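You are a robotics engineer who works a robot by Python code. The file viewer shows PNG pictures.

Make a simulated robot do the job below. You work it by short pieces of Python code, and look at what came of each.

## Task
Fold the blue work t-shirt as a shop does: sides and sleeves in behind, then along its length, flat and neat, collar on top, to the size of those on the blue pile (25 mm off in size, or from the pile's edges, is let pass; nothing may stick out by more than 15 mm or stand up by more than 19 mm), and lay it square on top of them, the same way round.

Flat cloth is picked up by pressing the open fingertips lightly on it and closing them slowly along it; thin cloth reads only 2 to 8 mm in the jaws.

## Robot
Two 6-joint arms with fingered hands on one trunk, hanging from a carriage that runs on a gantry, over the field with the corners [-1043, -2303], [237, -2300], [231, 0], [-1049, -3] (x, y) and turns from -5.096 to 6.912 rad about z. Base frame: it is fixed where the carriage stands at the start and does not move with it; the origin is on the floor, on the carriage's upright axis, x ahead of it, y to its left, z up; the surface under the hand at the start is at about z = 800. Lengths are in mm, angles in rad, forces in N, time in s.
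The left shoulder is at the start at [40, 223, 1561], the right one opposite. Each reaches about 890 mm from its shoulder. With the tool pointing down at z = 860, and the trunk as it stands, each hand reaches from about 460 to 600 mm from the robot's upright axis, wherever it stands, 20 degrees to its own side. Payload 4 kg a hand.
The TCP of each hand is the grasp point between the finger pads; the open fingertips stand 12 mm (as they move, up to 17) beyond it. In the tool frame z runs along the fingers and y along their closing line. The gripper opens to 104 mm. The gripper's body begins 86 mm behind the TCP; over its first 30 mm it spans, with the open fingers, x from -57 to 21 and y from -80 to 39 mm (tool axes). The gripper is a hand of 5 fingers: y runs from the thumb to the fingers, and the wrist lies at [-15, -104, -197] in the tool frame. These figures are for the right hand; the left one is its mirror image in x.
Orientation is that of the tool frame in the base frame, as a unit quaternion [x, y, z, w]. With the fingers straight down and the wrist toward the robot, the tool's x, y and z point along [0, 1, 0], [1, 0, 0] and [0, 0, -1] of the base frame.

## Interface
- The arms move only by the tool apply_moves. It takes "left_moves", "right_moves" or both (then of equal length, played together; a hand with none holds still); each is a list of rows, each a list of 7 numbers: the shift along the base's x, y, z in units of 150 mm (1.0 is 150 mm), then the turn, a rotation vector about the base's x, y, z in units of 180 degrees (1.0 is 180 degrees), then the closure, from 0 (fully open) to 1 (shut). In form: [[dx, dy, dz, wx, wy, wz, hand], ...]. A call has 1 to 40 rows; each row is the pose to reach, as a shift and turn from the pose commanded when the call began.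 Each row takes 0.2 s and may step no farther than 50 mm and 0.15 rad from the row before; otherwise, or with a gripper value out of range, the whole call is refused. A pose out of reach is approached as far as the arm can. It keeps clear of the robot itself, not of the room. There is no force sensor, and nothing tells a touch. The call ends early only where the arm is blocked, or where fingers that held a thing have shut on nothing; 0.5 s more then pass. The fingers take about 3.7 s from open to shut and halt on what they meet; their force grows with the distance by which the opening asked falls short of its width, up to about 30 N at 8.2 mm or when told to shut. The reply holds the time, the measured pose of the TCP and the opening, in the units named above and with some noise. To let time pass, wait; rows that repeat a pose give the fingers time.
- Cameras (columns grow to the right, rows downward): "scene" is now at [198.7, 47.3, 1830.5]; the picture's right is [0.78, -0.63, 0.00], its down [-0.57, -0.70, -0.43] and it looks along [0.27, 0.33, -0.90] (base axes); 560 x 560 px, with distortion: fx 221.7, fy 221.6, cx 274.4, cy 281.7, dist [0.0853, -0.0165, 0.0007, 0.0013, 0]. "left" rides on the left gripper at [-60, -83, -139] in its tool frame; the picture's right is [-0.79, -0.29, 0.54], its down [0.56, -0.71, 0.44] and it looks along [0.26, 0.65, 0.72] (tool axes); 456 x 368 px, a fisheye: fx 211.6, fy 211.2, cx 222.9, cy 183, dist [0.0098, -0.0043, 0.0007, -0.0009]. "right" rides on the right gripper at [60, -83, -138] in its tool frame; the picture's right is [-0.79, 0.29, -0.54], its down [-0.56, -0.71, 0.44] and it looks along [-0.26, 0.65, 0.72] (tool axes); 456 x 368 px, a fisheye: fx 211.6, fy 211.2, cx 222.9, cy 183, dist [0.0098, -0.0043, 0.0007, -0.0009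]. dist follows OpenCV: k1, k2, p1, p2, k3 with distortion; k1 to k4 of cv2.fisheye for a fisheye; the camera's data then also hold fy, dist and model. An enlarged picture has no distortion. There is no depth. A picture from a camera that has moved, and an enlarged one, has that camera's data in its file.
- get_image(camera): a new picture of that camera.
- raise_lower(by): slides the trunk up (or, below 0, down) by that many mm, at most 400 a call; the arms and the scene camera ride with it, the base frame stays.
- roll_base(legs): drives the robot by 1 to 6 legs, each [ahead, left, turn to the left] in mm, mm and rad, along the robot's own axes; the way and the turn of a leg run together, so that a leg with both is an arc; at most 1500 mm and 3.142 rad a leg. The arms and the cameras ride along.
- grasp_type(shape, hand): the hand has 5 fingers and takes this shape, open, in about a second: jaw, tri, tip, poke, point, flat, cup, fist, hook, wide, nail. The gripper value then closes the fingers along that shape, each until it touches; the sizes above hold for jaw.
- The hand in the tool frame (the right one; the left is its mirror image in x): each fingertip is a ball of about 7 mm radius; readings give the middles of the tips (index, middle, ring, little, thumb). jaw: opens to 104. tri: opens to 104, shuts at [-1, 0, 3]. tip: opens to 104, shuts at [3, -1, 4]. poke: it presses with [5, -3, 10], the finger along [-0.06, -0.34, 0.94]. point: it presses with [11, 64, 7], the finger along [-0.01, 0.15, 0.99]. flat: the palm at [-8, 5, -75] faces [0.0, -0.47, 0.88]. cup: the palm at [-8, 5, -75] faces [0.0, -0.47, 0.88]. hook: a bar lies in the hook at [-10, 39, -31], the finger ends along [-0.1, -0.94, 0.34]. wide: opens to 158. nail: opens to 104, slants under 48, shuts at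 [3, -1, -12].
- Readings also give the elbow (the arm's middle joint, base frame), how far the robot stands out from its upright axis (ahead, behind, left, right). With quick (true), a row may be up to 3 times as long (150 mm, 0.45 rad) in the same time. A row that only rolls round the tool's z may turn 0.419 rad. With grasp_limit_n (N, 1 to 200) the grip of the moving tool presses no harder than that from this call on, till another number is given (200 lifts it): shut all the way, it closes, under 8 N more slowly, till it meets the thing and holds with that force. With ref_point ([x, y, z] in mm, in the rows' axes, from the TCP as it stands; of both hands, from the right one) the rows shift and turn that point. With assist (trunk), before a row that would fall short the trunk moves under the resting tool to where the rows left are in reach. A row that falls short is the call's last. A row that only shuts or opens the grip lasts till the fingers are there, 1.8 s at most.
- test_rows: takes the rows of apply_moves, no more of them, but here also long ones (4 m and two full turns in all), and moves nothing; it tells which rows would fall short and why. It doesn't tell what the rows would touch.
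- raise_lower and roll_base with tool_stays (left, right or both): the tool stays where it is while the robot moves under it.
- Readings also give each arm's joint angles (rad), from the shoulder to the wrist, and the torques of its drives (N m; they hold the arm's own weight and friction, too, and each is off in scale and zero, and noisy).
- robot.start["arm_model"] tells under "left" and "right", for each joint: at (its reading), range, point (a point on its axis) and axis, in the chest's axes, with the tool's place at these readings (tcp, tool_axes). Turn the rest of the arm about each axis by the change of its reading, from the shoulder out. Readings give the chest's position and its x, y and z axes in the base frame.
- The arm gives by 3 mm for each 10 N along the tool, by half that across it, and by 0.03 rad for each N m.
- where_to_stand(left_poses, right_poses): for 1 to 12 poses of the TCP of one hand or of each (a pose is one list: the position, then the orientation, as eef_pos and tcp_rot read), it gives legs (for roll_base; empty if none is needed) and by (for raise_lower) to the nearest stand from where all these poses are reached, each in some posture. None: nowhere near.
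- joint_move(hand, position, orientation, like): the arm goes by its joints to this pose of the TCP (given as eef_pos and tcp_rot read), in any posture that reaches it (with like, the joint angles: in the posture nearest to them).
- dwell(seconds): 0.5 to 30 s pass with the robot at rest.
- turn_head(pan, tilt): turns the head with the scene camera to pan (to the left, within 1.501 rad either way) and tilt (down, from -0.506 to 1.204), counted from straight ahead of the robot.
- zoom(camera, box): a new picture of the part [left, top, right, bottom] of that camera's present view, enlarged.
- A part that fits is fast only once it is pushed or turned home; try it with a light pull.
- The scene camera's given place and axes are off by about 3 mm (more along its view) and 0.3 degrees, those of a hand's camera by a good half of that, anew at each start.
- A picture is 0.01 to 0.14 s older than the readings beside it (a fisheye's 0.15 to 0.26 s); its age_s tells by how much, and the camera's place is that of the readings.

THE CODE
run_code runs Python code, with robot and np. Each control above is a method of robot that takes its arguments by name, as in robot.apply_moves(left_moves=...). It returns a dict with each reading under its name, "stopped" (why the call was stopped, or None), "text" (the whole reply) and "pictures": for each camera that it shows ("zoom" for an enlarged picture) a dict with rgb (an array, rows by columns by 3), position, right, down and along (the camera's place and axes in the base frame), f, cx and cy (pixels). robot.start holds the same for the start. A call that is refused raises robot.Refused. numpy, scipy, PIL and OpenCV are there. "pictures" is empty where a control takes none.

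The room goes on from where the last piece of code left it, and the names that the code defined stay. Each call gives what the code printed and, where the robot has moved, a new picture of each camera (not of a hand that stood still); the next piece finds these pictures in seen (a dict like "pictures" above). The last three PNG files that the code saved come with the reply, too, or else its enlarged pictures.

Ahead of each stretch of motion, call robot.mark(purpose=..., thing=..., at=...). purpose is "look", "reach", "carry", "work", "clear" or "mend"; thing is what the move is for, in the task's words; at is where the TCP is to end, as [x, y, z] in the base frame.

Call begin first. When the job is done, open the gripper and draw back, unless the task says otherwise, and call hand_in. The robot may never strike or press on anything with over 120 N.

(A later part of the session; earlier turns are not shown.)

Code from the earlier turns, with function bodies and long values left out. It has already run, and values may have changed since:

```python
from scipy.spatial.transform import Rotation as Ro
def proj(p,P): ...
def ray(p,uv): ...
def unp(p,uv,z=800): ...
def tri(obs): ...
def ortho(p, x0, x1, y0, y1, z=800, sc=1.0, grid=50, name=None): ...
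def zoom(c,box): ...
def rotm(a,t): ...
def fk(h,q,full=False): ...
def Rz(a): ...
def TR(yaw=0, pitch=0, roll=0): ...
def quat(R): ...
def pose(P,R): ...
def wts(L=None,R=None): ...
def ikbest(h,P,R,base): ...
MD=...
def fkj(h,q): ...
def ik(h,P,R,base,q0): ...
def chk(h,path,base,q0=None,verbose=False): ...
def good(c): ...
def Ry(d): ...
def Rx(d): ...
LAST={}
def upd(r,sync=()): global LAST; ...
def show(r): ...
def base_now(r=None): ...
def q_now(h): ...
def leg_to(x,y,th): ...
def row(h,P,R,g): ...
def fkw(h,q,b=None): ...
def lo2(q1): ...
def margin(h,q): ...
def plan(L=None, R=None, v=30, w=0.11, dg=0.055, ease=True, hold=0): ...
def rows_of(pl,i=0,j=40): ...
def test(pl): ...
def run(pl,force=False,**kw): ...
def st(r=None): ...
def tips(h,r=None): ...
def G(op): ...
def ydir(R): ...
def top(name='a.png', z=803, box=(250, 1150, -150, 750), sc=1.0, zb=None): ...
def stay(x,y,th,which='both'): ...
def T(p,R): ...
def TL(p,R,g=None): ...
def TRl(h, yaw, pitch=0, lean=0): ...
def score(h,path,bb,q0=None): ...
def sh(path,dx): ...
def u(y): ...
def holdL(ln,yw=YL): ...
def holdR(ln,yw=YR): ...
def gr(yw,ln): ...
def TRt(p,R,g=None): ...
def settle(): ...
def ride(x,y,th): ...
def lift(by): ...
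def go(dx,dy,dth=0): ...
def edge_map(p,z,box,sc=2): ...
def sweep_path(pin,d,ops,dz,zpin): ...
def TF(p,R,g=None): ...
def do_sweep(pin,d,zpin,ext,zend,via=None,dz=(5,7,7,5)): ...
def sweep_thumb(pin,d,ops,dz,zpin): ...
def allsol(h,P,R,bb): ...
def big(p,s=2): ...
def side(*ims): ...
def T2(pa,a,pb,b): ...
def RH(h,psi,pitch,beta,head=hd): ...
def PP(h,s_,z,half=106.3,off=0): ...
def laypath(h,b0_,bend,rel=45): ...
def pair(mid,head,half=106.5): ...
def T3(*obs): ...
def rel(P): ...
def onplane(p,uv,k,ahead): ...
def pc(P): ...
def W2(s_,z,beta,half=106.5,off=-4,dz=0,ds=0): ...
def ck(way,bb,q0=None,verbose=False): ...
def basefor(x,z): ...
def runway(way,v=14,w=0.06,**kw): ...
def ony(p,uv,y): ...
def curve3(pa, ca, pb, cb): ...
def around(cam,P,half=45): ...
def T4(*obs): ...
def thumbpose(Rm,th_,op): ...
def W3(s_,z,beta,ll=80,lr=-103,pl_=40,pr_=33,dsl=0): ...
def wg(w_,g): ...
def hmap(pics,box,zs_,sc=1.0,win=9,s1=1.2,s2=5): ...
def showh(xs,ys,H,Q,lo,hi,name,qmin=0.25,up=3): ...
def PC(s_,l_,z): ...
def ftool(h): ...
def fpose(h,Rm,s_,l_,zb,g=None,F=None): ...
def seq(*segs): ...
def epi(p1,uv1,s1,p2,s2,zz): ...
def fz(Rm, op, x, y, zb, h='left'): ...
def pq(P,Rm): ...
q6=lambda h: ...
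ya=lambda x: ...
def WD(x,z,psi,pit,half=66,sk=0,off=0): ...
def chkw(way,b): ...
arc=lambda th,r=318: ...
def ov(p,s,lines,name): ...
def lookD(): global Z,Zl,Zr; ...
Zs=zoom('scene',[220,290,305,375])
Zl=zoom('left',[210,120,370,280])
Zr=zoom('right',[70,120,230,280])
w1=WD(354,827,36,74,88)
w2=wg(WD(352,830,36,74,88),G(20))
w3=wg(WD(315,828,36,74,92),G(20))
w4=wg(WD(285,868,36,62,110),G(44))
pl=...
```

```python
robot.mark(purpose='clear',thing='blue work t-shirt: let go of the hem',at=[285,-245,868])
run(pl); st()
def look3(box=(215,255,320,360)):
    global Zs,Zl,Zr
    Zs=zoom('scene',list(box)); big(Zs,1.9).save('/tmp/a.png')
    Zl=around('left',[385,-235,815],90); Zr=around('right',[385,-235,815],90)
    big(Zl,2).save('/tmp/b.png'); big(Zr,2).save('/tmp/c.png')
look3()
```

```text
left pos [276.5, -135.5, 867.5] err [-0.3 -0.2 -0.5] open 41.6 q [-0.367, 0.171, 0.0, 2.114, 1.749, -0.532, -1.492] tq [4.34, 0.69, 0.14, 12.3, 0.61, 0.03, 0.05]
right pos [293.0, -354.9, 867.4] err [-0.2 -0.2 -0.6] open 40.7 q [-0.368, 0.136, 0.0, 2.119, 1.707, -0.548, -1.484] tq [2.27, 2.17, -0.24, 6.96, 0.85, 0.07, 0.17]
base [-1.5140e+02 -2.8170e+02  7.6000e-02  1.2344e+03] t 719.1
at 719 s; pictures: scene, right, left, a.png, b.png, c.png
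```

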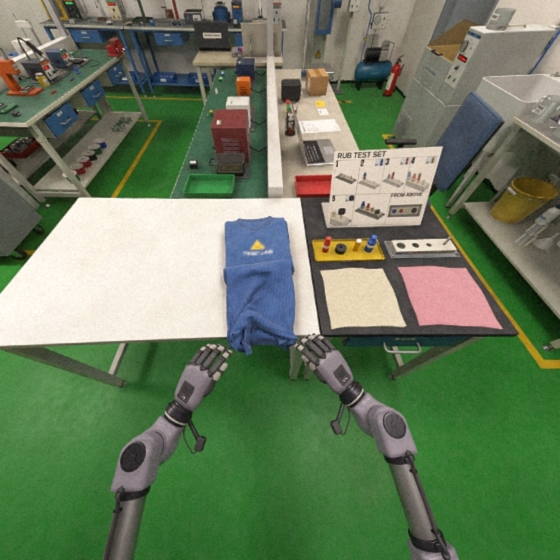

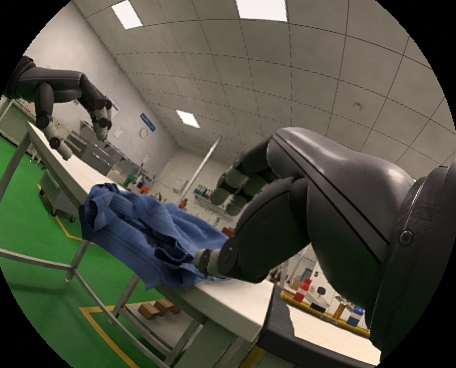

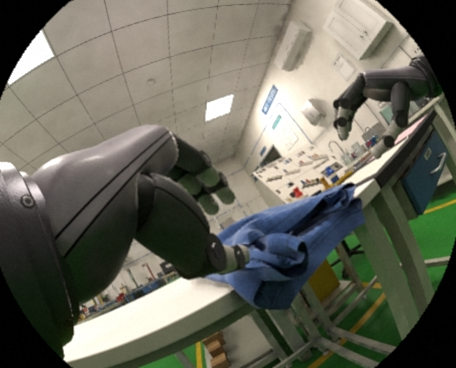

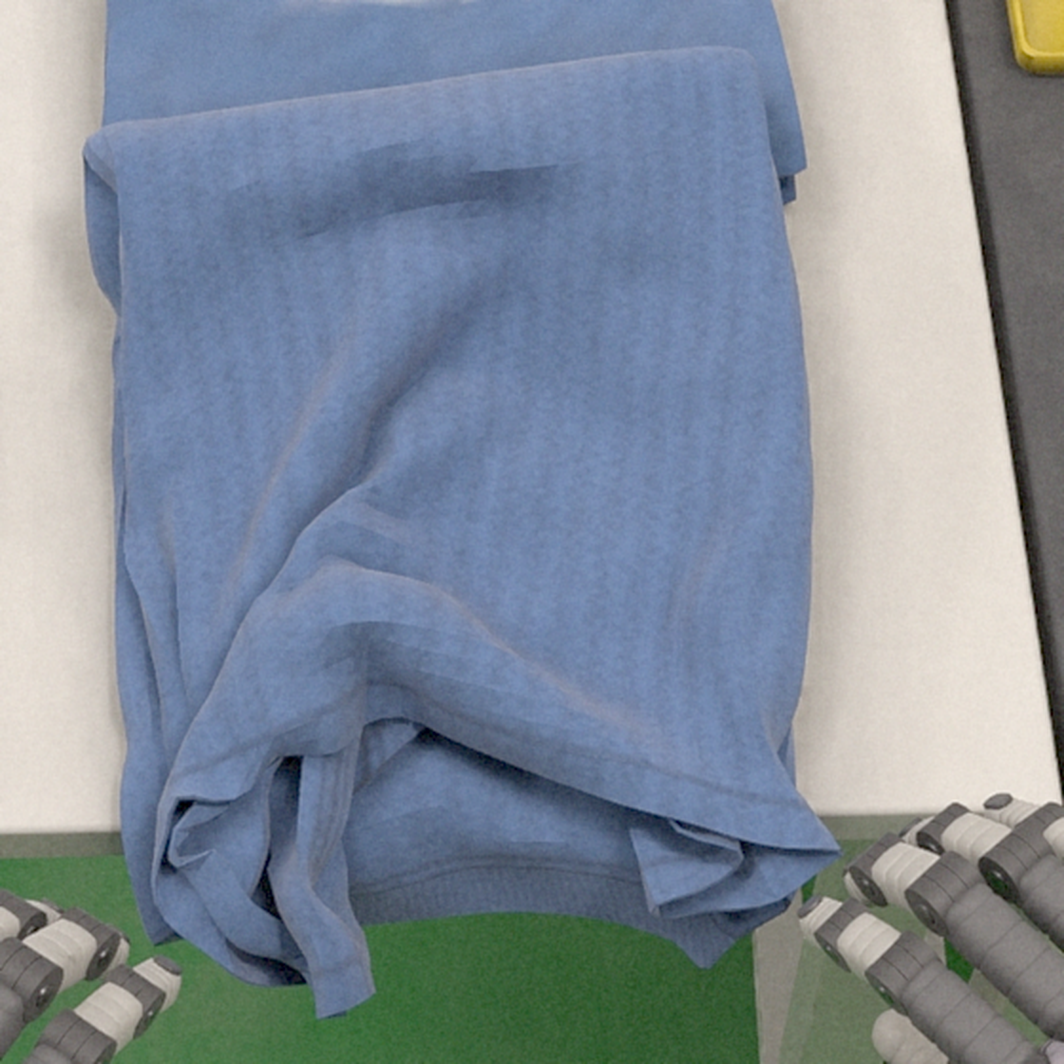

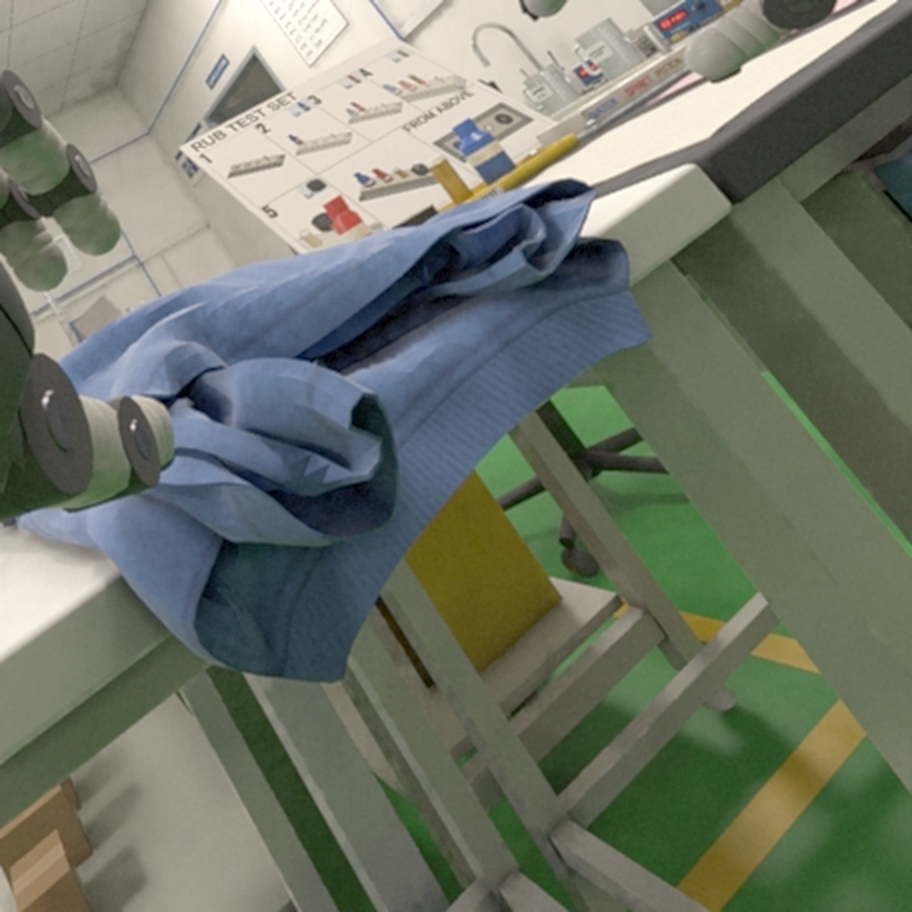

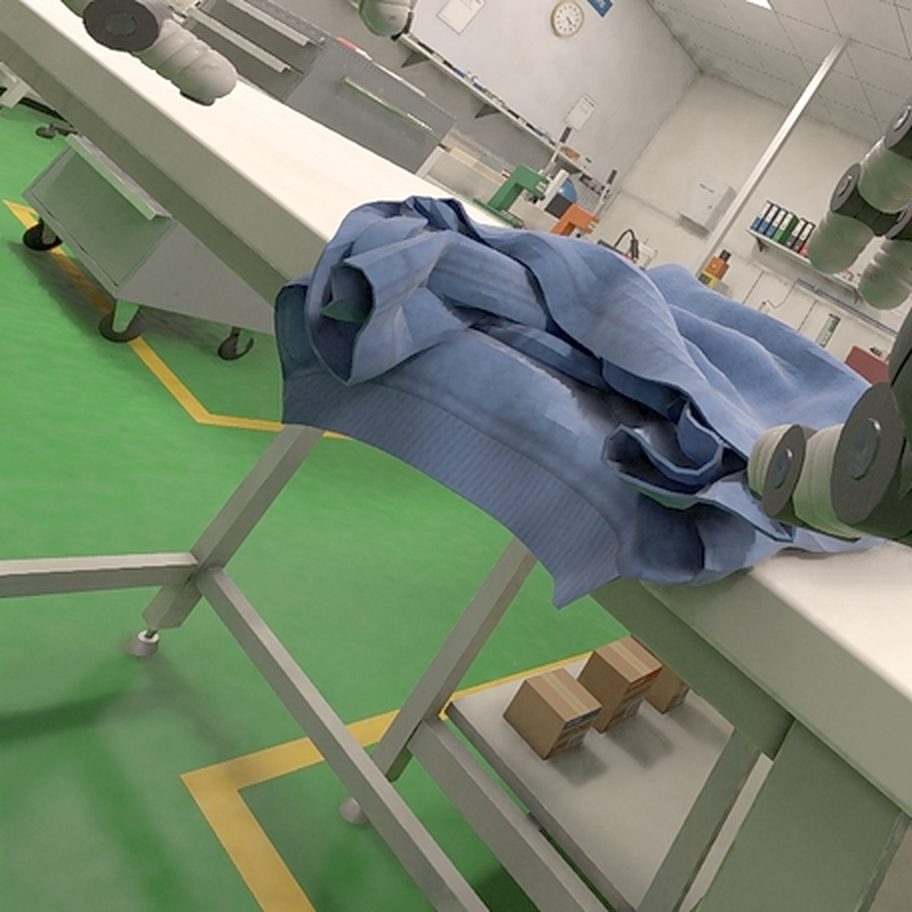

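```python
A=lambda s,l=None,r=None:T4(*([(Zs,s,1.9)]+([(Zl,l,2)] if l else [])+([(Zr,r,2)] if r else [])))
for nm,o in dict(tailA=((320,1017),(350,398),(332,266)),tailB=((372,993),(378,394),(360,272)),Rtip=((707,967),(650,343),(558,608)),Ltip=((245,985),(345,681),(285,422)),Rcorner=((838,852),(585,180),None),Rflaptail=((652,912),(520,275),(608,440))).items():
    P,e=A(*o); print(nm,P,e,np.round(pc(P)))
for uv,z in [((420,725),835),((360,740),835),((280,755),835),((180,798),835),((160,880),825),((240,985),810),((155,945),780),((795,905),800),((600,800),830),((100,130),858),((740,48),858),((420,85),858)]:
    P=unp(Zs,np.array(uv)/1.9,z); print(uv,np.round(P),np.round(pc(P)))
print(Zl['position'],Zr['position'],Zs['position'])
```

```text
tailA [ 300.4 -191.   812.5] 9.2 [-300.   57.  812.]
tailB [ 305.1 -202.6  812.1] 7.9 [-296.   45.  812.]
Rtip [ 328.9 -311.5  769.4] 1.9 [-281.  -66.  769.]
Ltip [ 340.4 -159.8  743.6] 9.2 [-258.   85.  744.]
Rcorner [ 347.  -352.2  822.8] 0.4 [-266. -108.  823.]
Rflaptail [ 334.7 -291.9  809.4] 3.2 [-274.  -46.  809.]
(420, 725) [ 388. -219.  835.] [-215.   22.  835.]
(360, 740) [ 383. -200.  835.] [-218.   42.  835.]
(280, 755) [ 378. -174.  835.] [-221.   67.  835.]
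(180, 798) [ 365. -144.  835.] [-233.   99.  835.]
(160, 880) [ 342. -138.  825.] [-255.  107.  825.]
(240, 985) [ 313. -163.  810.] [-286.   84.  810.]
(155, 945) [ 336. -129.  780.] [-260.  115.  780.]
(795, 905) [ 338. -340.  800.] [-274.  -94.  800.]
(600, 800) [ 363. -277.  830.] [-244.  -34.  830.]
(100, 130) [620. -95. 858.] [ 26. 128. 858.]
(740, 48) [ 655. -337.  858.] [  42. -116.  858.]
(420, 85) [ 639. -214.  858.] [ 36.   8. 858.]
[ 106.7 -102.2  859.3] [ 131.2 -413.1  858.6] [  80.7 -271.1 1515.6]
at 719 s; pictures: none, as the robot has not moved
```

```python
Ys=around('scene',[350,-160,815],22); Yl=around('left',[345,-160,815],48); Yr=around('right',[345,-160,815],36)
big(Ys,1.7).save('/tmp/a.png'); big(Yl,2).save('/tmp/b.png'); big(Yr,2).save('/tmp/c.png')
```

```text
at 719 s; pictures: a.png, b.png, c.png
```

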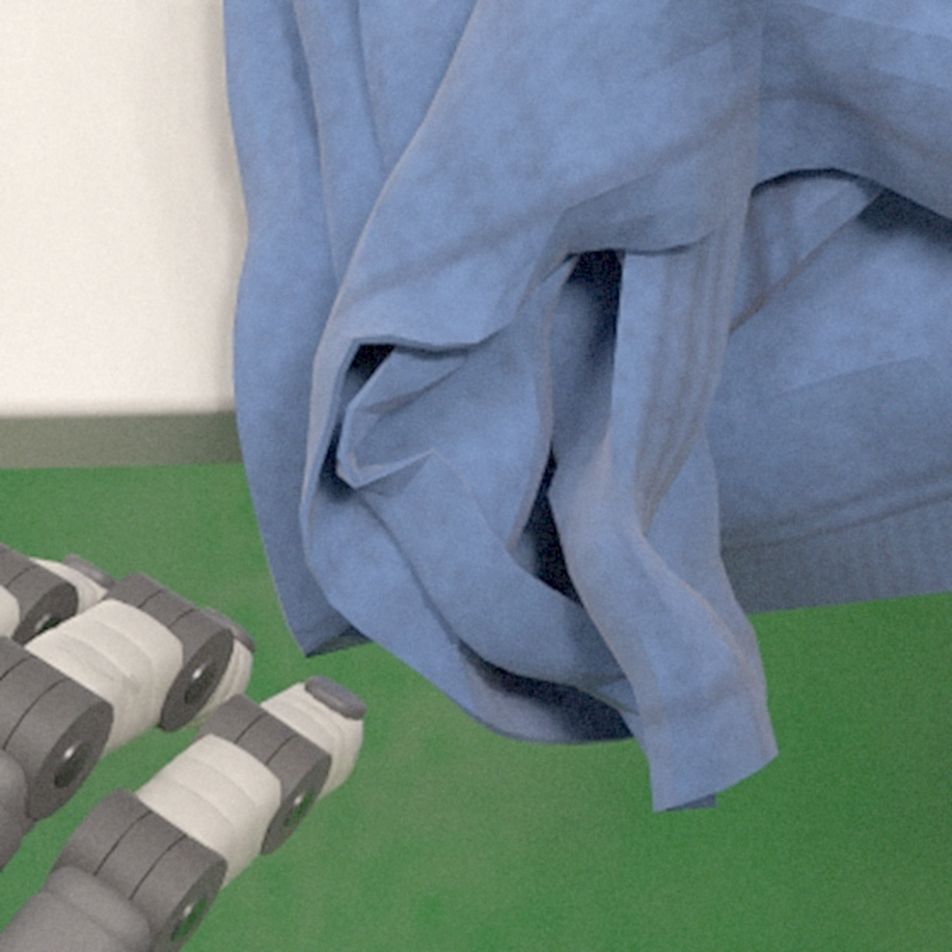

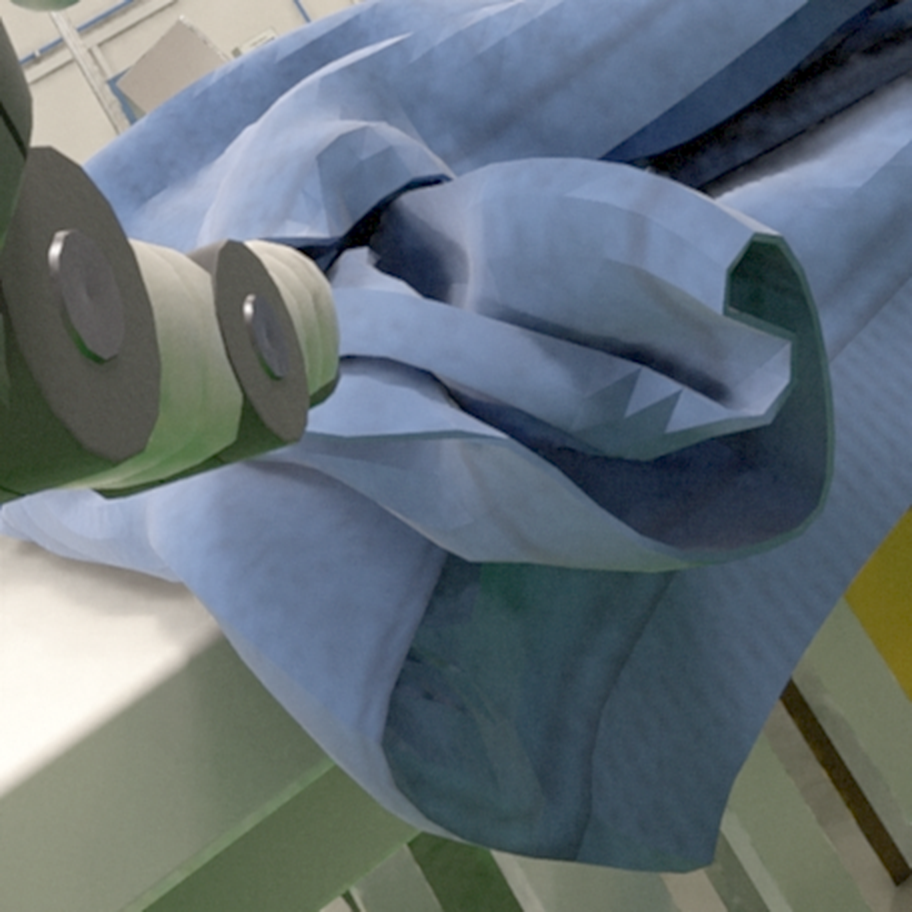

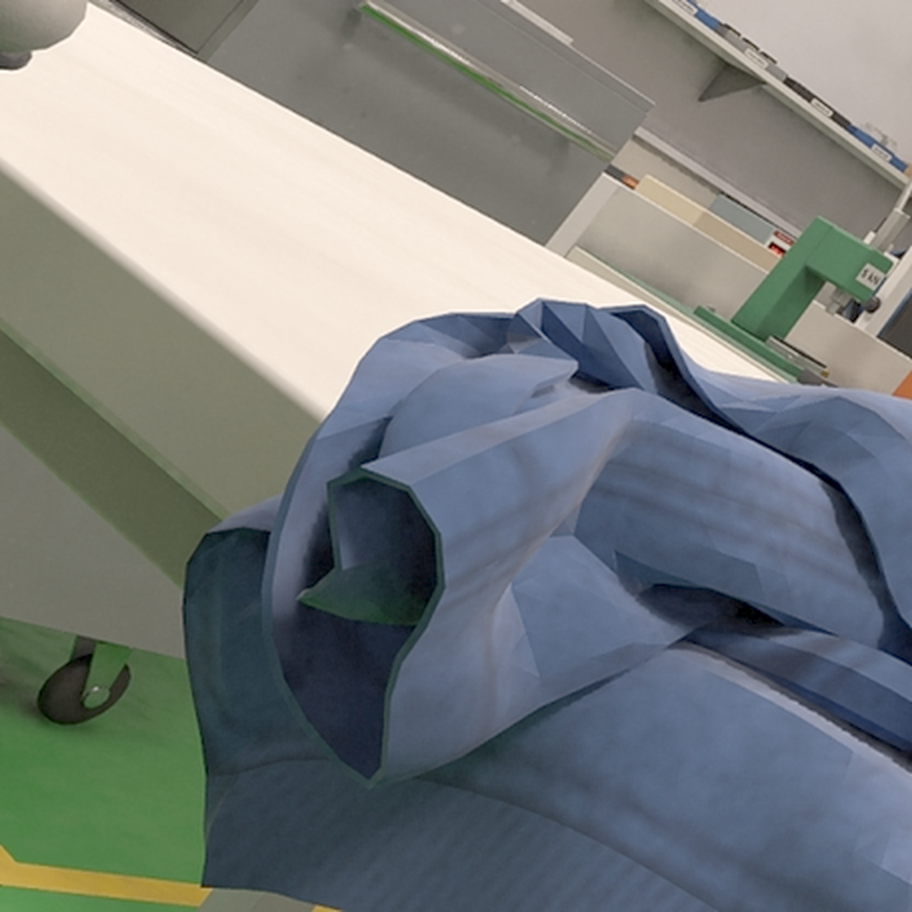

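```python
B=lambda s,l=None,r=None:T4(*([(Ys,s,1.7)]+([(Yl,l,2)] if l else [])+([(Yr,r,2)] if r else [])))
for nm,o in dict(top1=((655,810),(752,237),(368,466)),top2=((715,805),(727,313),(330,483)),top3=((777,752),(805,280),(440,535)),crest=((640,535),(560,158),(632,392)),bottom=((630,740),(690,567),(372,785)),corner=((360,342),(215,240),(540,300)),innerpk=((440,455),(375,250),(577,362)),hemR=((700,245),(450,178),(835,485))).items():
    P,e=B(*o); print(nm,P,e,np.round(pc(P)))
print(np.round(ftool('left'),1))
```

```text
top1 [ 300.  -192.4  814.2] 17.1 [-301.   55.  814.]
top2 [ 302.3 -192.   808.4] 17.1 [-298.   56.  808.]
top3 [ 309.2 -203.5  807.4] 6.7 [-292.   44.  807.]
crest [ 331.7 -189.   833.4] 11.4 [-269.   56.  833.]
bottom [ 332.8 -181.2  772.8] 31.6 [-267.   64.  773.]
corner [ 353.9 -143.8  842.1] 38.6 [-243.  100.  842.]
innerpk [ 344.7 -160.5  833.1] 16.4 [-254.   84.  833.]
hemR [ 376.4 -191.3  834.4] 11.2 [-224.   51.  834.]
[[ -7.8  29.4   4.4]
 [ 10.6  29.1   4.5]
 [ 27.7  28.9  -0.1]
 [ 48.7  29.3 -11.9]
 [  0.3 -28.9   3.2]]
at 719 s; pictures: none, as the robot has not moved
```

```python
RA=TRl('left',-72,12,-22)
def chk1(h,way,b):
    q=q6(h)
    for P,R,g in way:
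        q,e,pts=ik(h,P,R,b,q); print(h,np.round(P),'e',round(e,1),np.round(q,2),'elb',np.round(pts[2]),'wr',np.round(pts[4]))
wayA=[((300,-185,860),RA,G(30)),((313,-191,814),RA,G(30)),((338,-196,826),RA,1),((348,-255,822),RA,1)]
for bx in (-151,-246): chk1('left',wayA,basefor(bx,1234))
F=np.array([[-7.8,23,4.4],[10.6,23,4.5],[27.7,23,0],[48.7,23,-12],[0,-23,3]])
print(np.round(np.array([313,-191,814])+F@RA.T))
print(MD['left']['lo'],MD['left']['hi'])
```

```text
left [ 300 -185  860] e 3.4 [ 0.04 -0.4   2.15  0.38 -1.65 -1.39] elb [ -75. -187.  919.] wr [ 201.  -65. 1021.]
left [ 313 -191  814] e 0.0 [ 0.02 -0.38  2.01  0.39 -1.5  -1.44] elb [ -82. -182.  916.] wr [212. -75. 977.]
left [ 338 -196  826] e 0.0 [ 0.1  -0.39  1.95  0.37 -1.51 -1.41] elb [ -57. -181.  920.] wr [237. -80. 989.]
left [ 348 -255  822] e 29.3 [ 0.15 -0.4   1.82  0.46 -1.46 -1.43] elb [ -42. -185.  925.] wr [ 263. -102.  969.]
left [ 300 -185  860] e 0.0 [ 0.29 -0.29  1.83  0.43 -1.53 -1.31] elb [ -93. -153.  926.] wr [ 199.  -69. 1023.]
left [ 313 -191  814] e 0.0 [ 0.28 -0.27  1.69  0.46 -1.39 -1.37] elb [ -95. -146.  924.] wr [212. -75. 977.]
left [ 338 -196  826] e 0.0 [ 0.36 -0.27  1.61  0.46 -1.38 -1.35] elb [ -71. -145.  935.] wr [237. -80. 989.]
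left [ 348 -255  822] e 1.4 [ 0.39 -0.4   1.5   0.34 -1.3  -1.38] elb [ -65. -187.  952.] wr [ 248. -137.  984.]
[[ 315. -216.  812.]
 [ 331. -209.  819.]
 [ 344. -202.  829.]
 [ 357. -194.  848.]
 [ 307. -170.  806.]]
[-1.15192 -0.40143  0.25    -2.86234 -2.00713 -3.00197] [2.96706 2.56563 2.51327 2.86234 2.00713 3.00197]
at 719 s; pictures: none, as the robot has not moved
```

```python
RA=TRl('left',-70,12,-16); RA2=TRl('left',-62,22,-16)
wayA=[((296,-180,862),RA,G(28)),((314,-191,815),RA,G(28)),((336,-198,828),RA,1),((346,-252,824),RA2,1)]
b=np.array(basefor(-246,1234)); b[1]-=25; print(b); chk1('left',wayA,b)
F=np.array([[-7.8,22,4.4],[10.6,22,4.5],[27.7,22,0],[48.7,22,-12],[0,-22,3]])
print(np.round(np.array([314,-191,815])+F@RA.T))
# right-hand pose for the later four-layer pinch from this stand
chk1('right',[((340,-325,808),RH('right',32,82,0),0),((300,-330,800),RH('right',32,82,0),0)],b)
```

```text
[-2.46000000e+02 -3.13911821e+02  7.50491578e-02  1.23400000e+03]
left [ 296 -180  862] e 0.0 [ 0.33 -0.17  1.82  0.56 -1.59 -1.18] elb [ -81. -137.  923.] wr [ 210.  -60. 1030.]
left [ 314 -191  815] e 0.0 [ 0.33 -0.18  1.65  0.55 -1.45 -1.26] elb [ -79. -140.  924.] wr [228. -71. 983.]
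left [ 336 -198  828] e 0.0 [ 0.41 -0.19  1.58  0.54 -1.45 -1.25] elb [ -57. -143.  936.] wr [250. -78. 996.]
left [ 346 -252  824] e 0.1 [ 0.33 -0.3   1.58  0.52 -1.22 -1.21] elb [ -81. -180.  932.] wr [ 231. -121.  965.]
[[ 316. -215.  813.]
 [ 332. -208.  818.]
 [ 346. -201.  827.]
 [ 360. -191.  844.]
 [ 308. -171.  808.]]
right [ 340 -325  808] e 0.0 [ 0.24  0.02  0.95  2.58 -1.04 -2.52] elb [ -79. -531.  907.] wr [ 180. -462.  732.]
right [ 300 -330  800] e 0.0 [ 0.11  0.02  1.09  2.58 -1.03 -2.51] elb [-121. -535.  895.] wr [ 140. -467.  724.]
at 719 s; pictures: none, as the robot has not moved
```

```python
robot.mark(purpose='mend',thing='blue work t-shirt: curled end of the left side flap',at=[316,-191,817])
b0=base_now(); go(b[0]-b0[0],b[1]-b0[1],b[2]-b0[2])
pl=plan(L=[((290,-184,872),RA,G(28)),((312,-190,845),RA,G(28)),((316,-191,817),RA,G(28))],v=16,w=0.11)
run(pl); st()
def look2(P,hs=26,hl=60,hr=45):
    global Ys,Yl,Yr
    Ys=around('scene',P,hs); Yl=around('left',P,hl); Yr=around('right',P,hr)
    big(Ys,1.5).save('/tmp/a.png'); side(big(Yl,1.6),big(Yr,1.6)).save('/tmp/b.png')
look2([335,-185,815])
```

```text
left pos [316.1, -190.6, 817.3] err [0.1 0.4 0.3] open 28.8 q [0.337, -0.176, 0.0, 1.655, 0.557, -1.457, -1.257] tq [17.14, -3.61, 0.14, 10.86, 0.03, 0.66, -0.04]
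right pos [199.5, -388.0, 867.4] err [0.2 0.1 0.1] open 42.6 q [-0.368, 0.134, 0.0, 2.121, 1.705, -0.548, -1.485] tq [2.52, 2.11, 0.35, 7.79, 0.83, 0.08, 0.17]
base [-2.4440e+02 -3.1410e+02  7.4000e-02  1.2344e+03] t 724.2
at 724 s; pictures: scene, right, left, a.png, b.png
```

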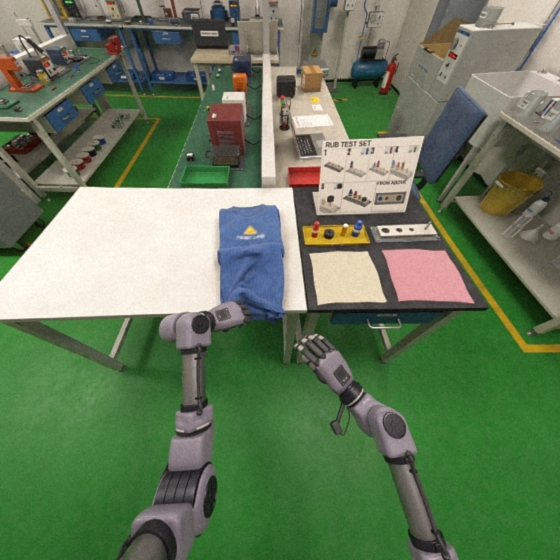

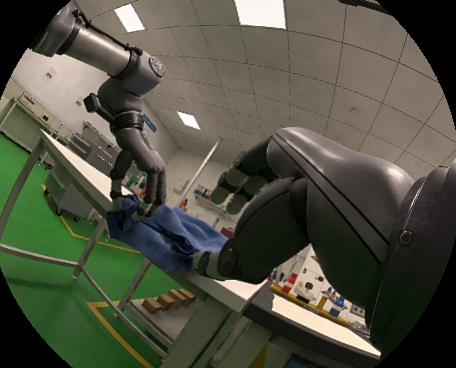

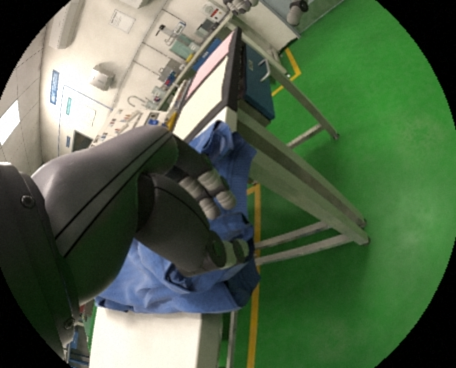

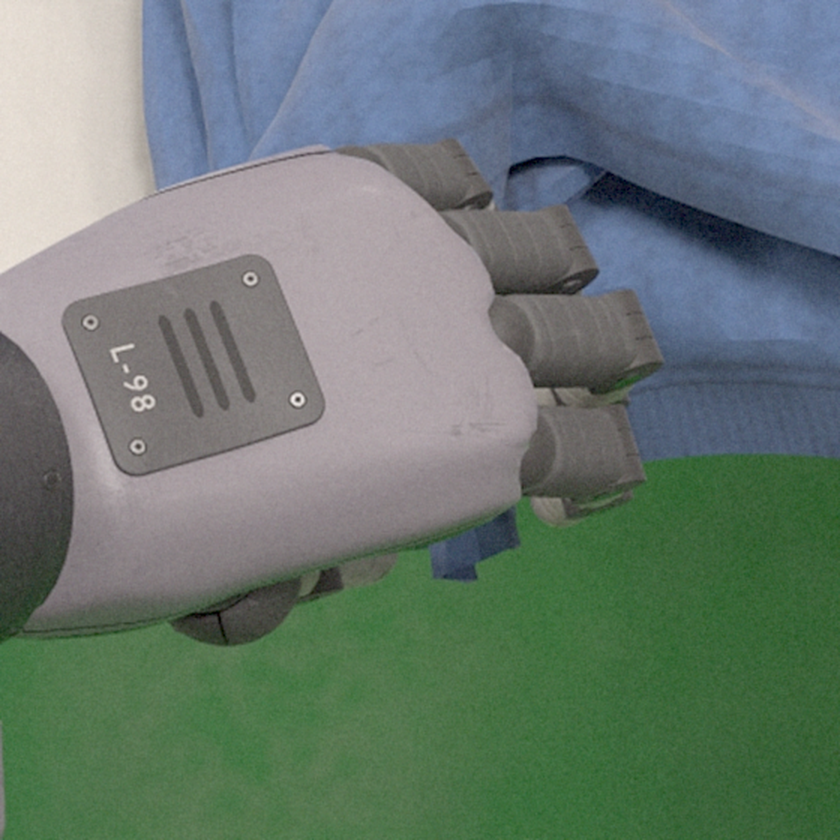

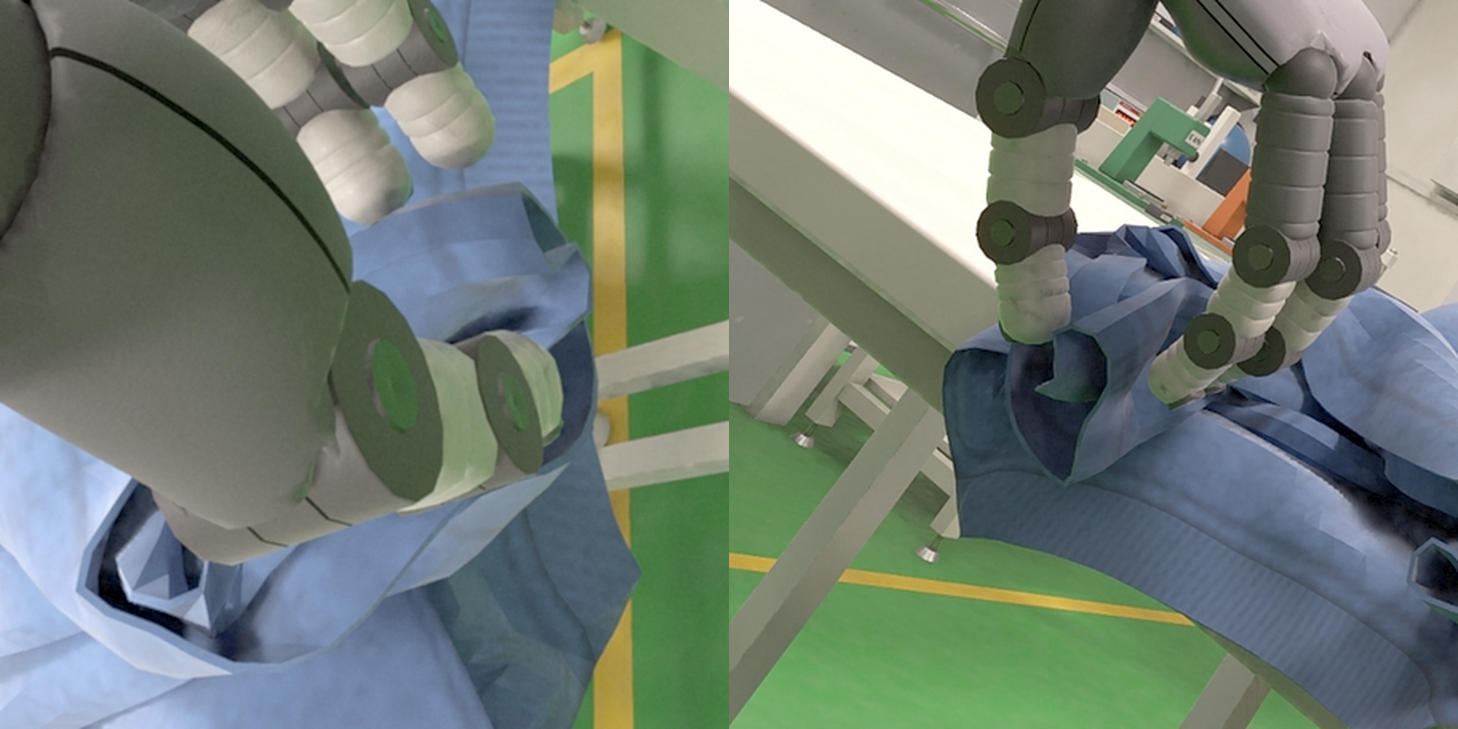

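```python
pl=seq(dict(L=[((319,-191,816),RA,1.0)],v=8,dg=0.06,ease=False,hold=2))
run(pl); print(LAST['left_opening'])
pl=plan(L=[((336,-200,826),RA,1),((343,-228,828),None,1),((346,-250,824),RA2,1)],v=9,w=0.05); run(pl); st()
look2([345,-195,815],30,70,55)
```

```text
3.2
NOT RUN ["left hand would fall short: row 6, 7, 8, 9, 10, 11, 12 (row 6: the arm would meet the robot's body; short by 11.0 mm and 0.0 rad; another posture of the arm reaches the last pose; with assist the robot looks for a place from which the rows are in reach)"]
Traceback (most recent call last):
  File "code297", line 3, in <module>
    pl=plan(L=[((336,-200,826),RA,1),((343,-228,828),None,1),((346,-250,824),RA2,1)],v=9,w=0.05); run(pl); st()
                                                                                                  ~~~^^^^
  File "code19", line 37, in run
    print('NOT RUN',t);raise RuntimeError('short')
                       ^^^^^^^^^^^^^^^^^^^^^^^^^^^
RuntimeError: short
at 727 s; pictures: scene, left
```

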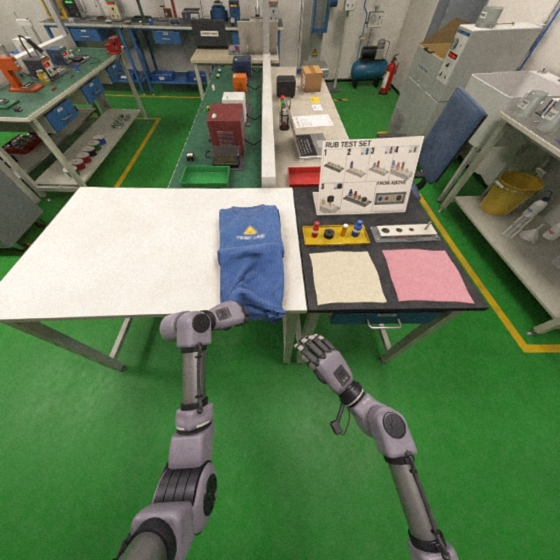

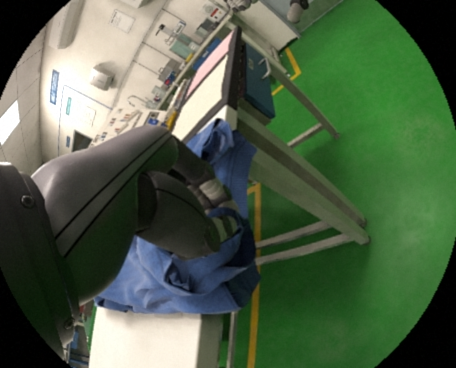

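```python
for RA2 in (TRl('left',-70,30,-16),TRl('left',-70,26,-8),TRl('left',-75,34,-12)):
    pl=plan(L=[((336,-200,826),RA,1),((343,-228,828),None if 0 else Ro.from_matrix([RA,RA2]).mean().as_matrix(),1),((346,-250,824),RA2,1)],v=9,w=0.05); print(test(pl)); chk1('left',[((346,-250,824),RA2,1)],base_now())
```

```text
['every row is in reach']
left [ 346 -250  824] e 0.0 [ 0.35 -0.17  1.53  0.86 -1.23 -1.33] elb [ -73. -136.  926.] wr [244. -88. 940.]
['every row is in reach']
left [ 346 -250  824] e 0.3 [ 0.44 -0.16  1.44  0.84 -1.36 -1.24] elb [ -45. -131.  940.] wr [272. -85. 956.]
['every row is in reach']
left [ 346 -250  824] e 0.1 [ 0.43 -0.09  1.4   1.07 -1.3  -1.38] elb [ -49. -108.  935.] wr [270. -67. 928.]
at 727 s; pictures: scene
```

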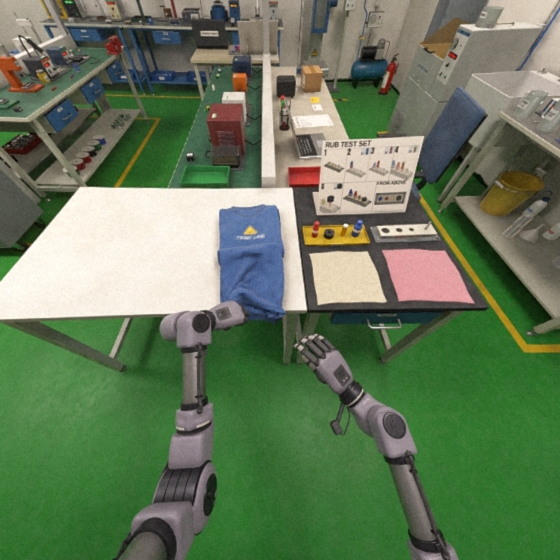

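```python
RA2=TRl('left',-70,29,-15)
pl=plan(L=[((336,-200,826),RA,1),((343,-228,828),Ro.from_matrix([RA,RA2]).mean().as_matrix(),1),((344,-250,825),RA2,1)],v=9,w=0.05); run(pl); st()
look2([345,-195,815],30,70,55)
```

```text
left pos [344.4, -250.3, 825.3] err [ 0.4 -0.3  0.3] open 2.1 q [0.358, -0.173, 0.0, 1.527, 0.845, -1.258, -1.309] tq [17.85, -3.45, 0.15, 11.43, 0.47, 0.48, -0.01]
right pos [199.6, -388.1, 867.4] err [0.3 0.  0.1] open 42.6 q [-0.368, 0.134, 0.0, 2.121, 1.705, -0.548, -1.485] tq [2.31, 1.55, -0.72, 6.73, 0.81, 0.18, 0.15]
base [-2.4430e+02 -3.1420e+02  7.4000e-02  1.2344e+03] t 729.5
at 730 s; pictures: scene, left, a.png, b.png
```

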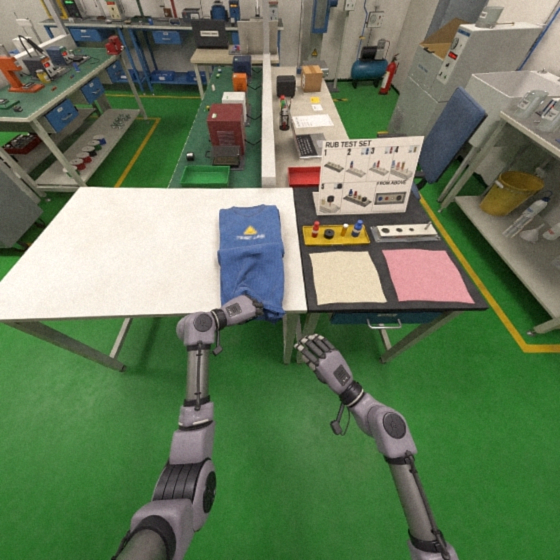

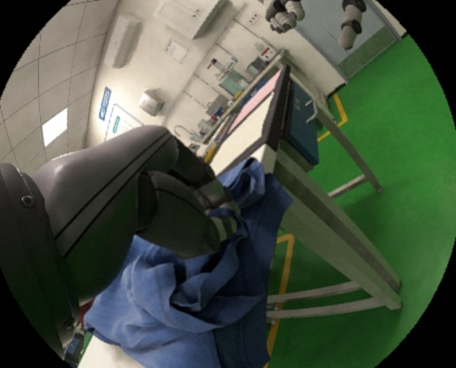

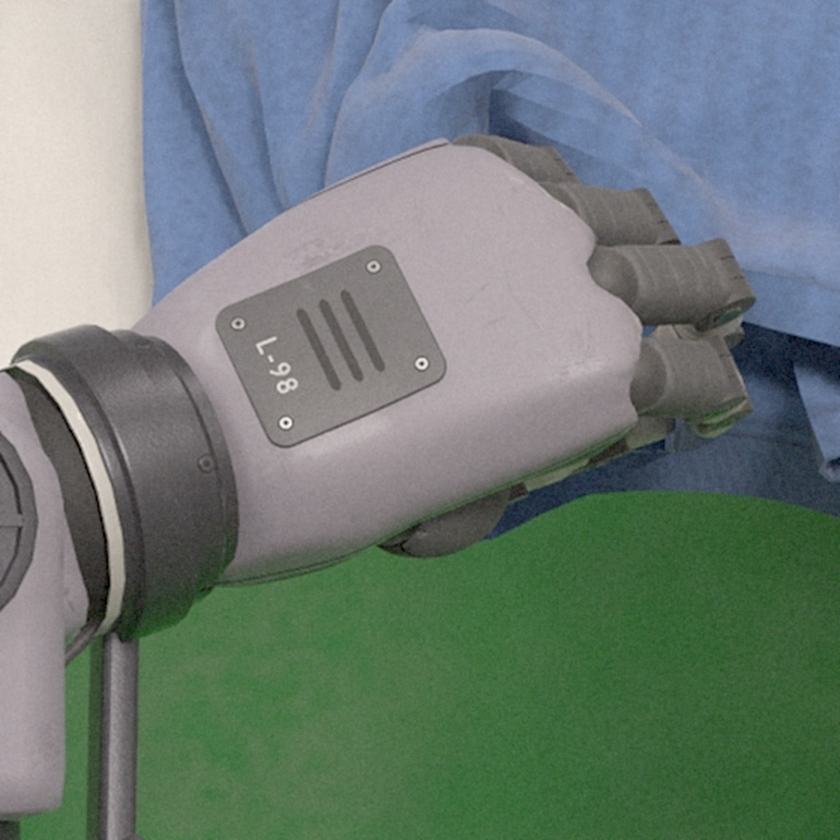

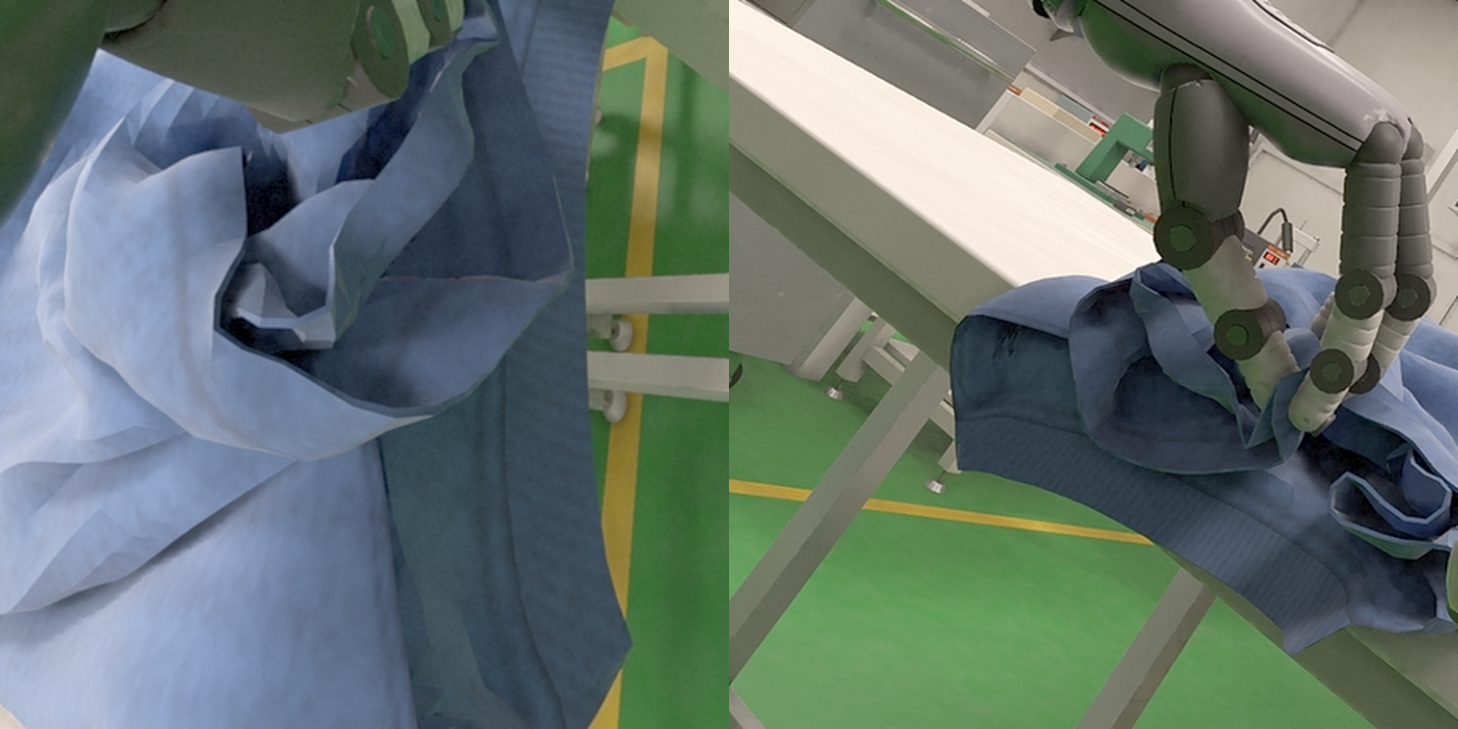

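```python
RB=TRl('left',-40,35,-5)
pl=seq(dict(L=[((344,-252,826),RA2,G(22))],v=8,dg=0.07,ease=False),dict(L=[((332,-245,850),RA2,G(26)),((300,-170,880),Ro.from_matrix([RA2,RB]).mean().as_matrix(),G(36)),((285,-110,880),RB,G(40))],v=20,w=0.1))
run(pl); st(); look2([360,-195,820],30,75,50)
```

```text
left pos [285.5, -109.4, 880.4] err [0.5 0.6 0.4] open 40.5 q [0.063, 0.145, 0.0, 2.012, 0.892, -1.014, -0.73] tq [12.62, 0.89, -0.01, 10.95, -0.01, 0.98, -0.03]
right pos [199.7, -387.8, 867.5] err [0.4 0.3 0.2] open 42.6 q [-0.368, 0.134, 0.0, 2.121, 1.705, -0.548, -1.485] tq [2.44, 0.34, 0.21, 6.26, 0.64, 0.09, 0.14]
base [-2.4430e+02 -3.1390e+02  7.4000e-02  1.2344e+03] t 733.7
at 734 s; pictures: scene, left, a.png, b.png
```

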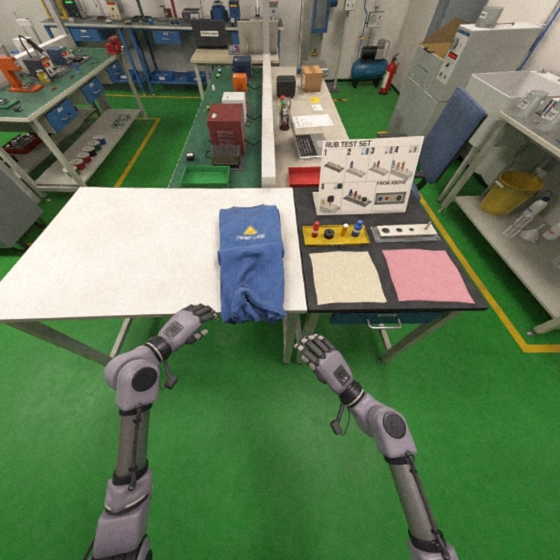

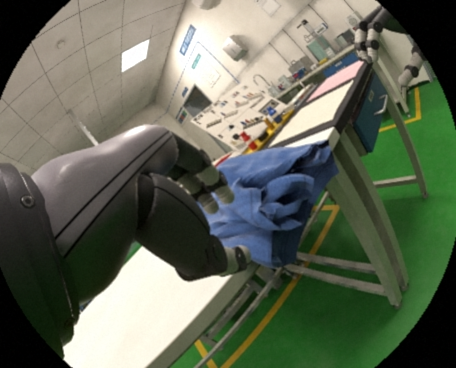

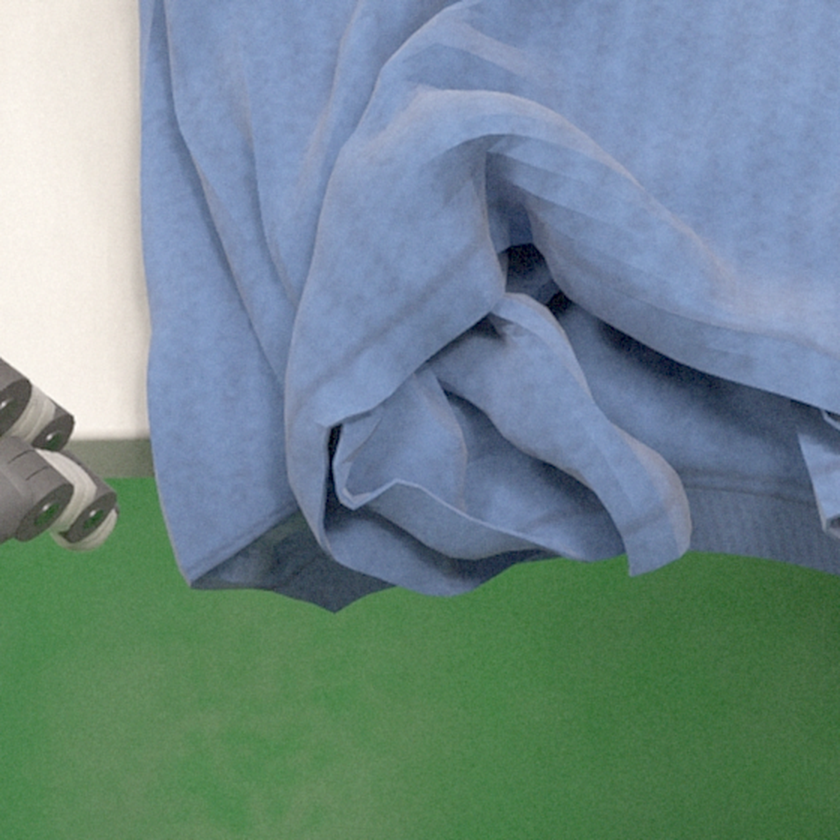

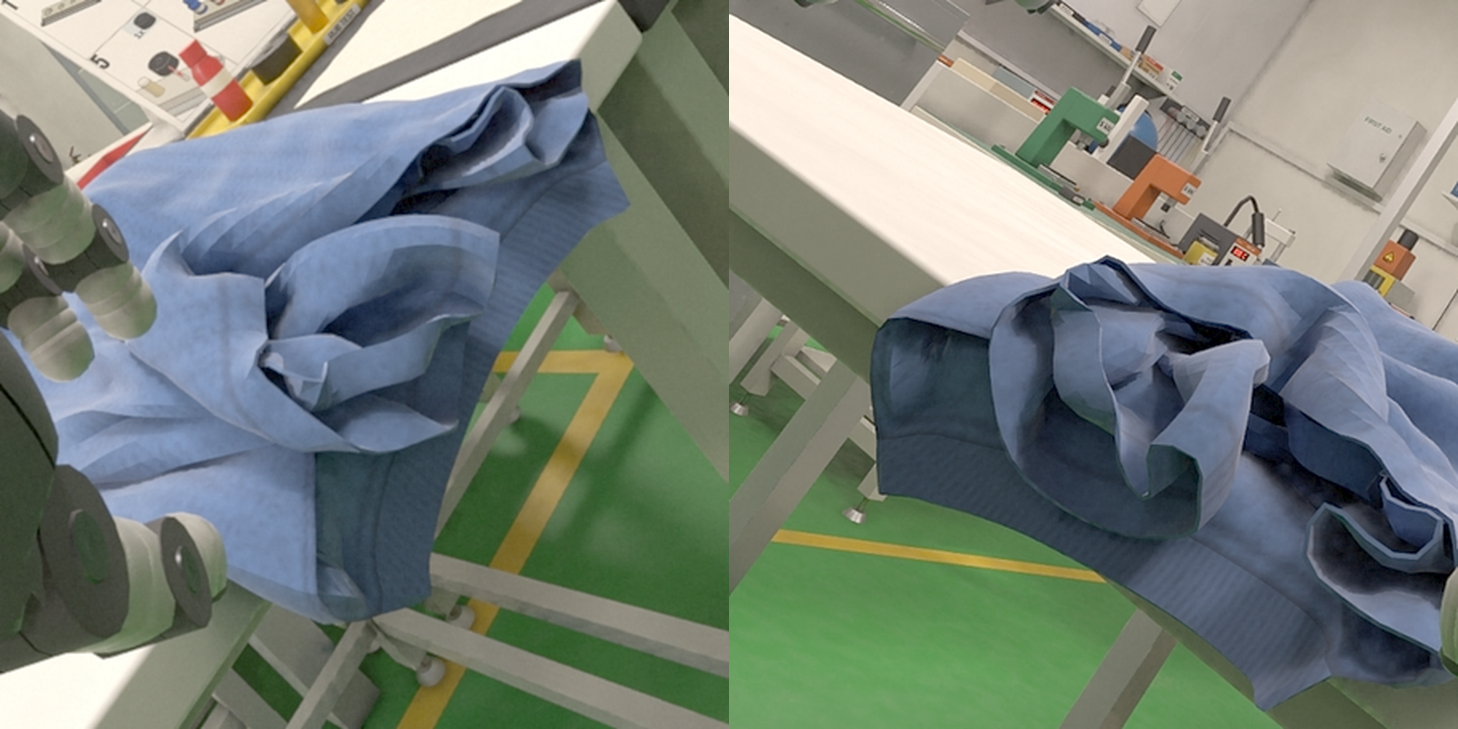

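```python
B=lambda s,l=None,r=None:T4(*([(Ys,s,1.5)]+([(Yl,l,1.6)] if l else [])+([(Yr,(r[0]-729,r[1]),1.6)] if r else [])))
for nm,o in dict(corner=((330,428),(252,360),(1110,258)),inncorner=((350,507),(312,402),(1057,305)),peak=((400,482),(327,362),(1097,318)),tailtop=((632,575),(498,237),(1258,342)),hemR=((503,302),(263,280),(1252,338)),ridge=((465,450),(335,337),(1163,313)),shoulder=((191,588),(357,620),(880,325))).items():
    P,e=B(*o); print(nm,P,e,np.round(pc(P)))
epi(Ys,(375,445),1.5,Yl,1.6,[815,822,829,836])
epi(Ys,(380,400),1.5,Yl,1.6,[829,836,843])
Ks=around('scene',[355,-178,830],14); Kl=around('left',[355,-178,830],30); Kr=around('right',[355,-178,830],22)
big(Ks,1.5).save('/tmp/a.png'); side(big(Kl,1.6),big(Kr,1.6)).save('/tmp/b.png')
```

```text
corner [ 353.  -171.3  834.7] 5.0 [-246.   72.  835.]
inncorner [ 342.7 -173.6  815.1] 7.3 [-257.   71.  815.]
peak [ 346.1 -186.8  818.3] 4.3 [-254.   57.  818.]
tailtop [ 318.7 -247.4  826.8] 34.2 [-286.   -1.  827.]
hemR [ 386.6 -210.8  835.6] 7.1 [-216.   30.  836.]
ridge [ 351.7 -200.4  824. ] 11.4 [-250.   43.  824.]
shoulder [ 332.8 -130.3  778.8] 10.7 [-263.  115.  779.]
815 [ 357. -181.  815.] [308. 383.]
822 [ 353. -182.  822.] [304. 365.]
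829 [ 350. -183.  829.] [300. 346.]
836 [ 346. -184.  836.] [295. 327.]
829 [ 362. -184.  829.] [277. 346.]
836 [ 358. -185.  836.] [273. 328.]
843 [ 354. -186.  843.] [268. 309.]
at 734 s; pictures: a.png, b.png
```

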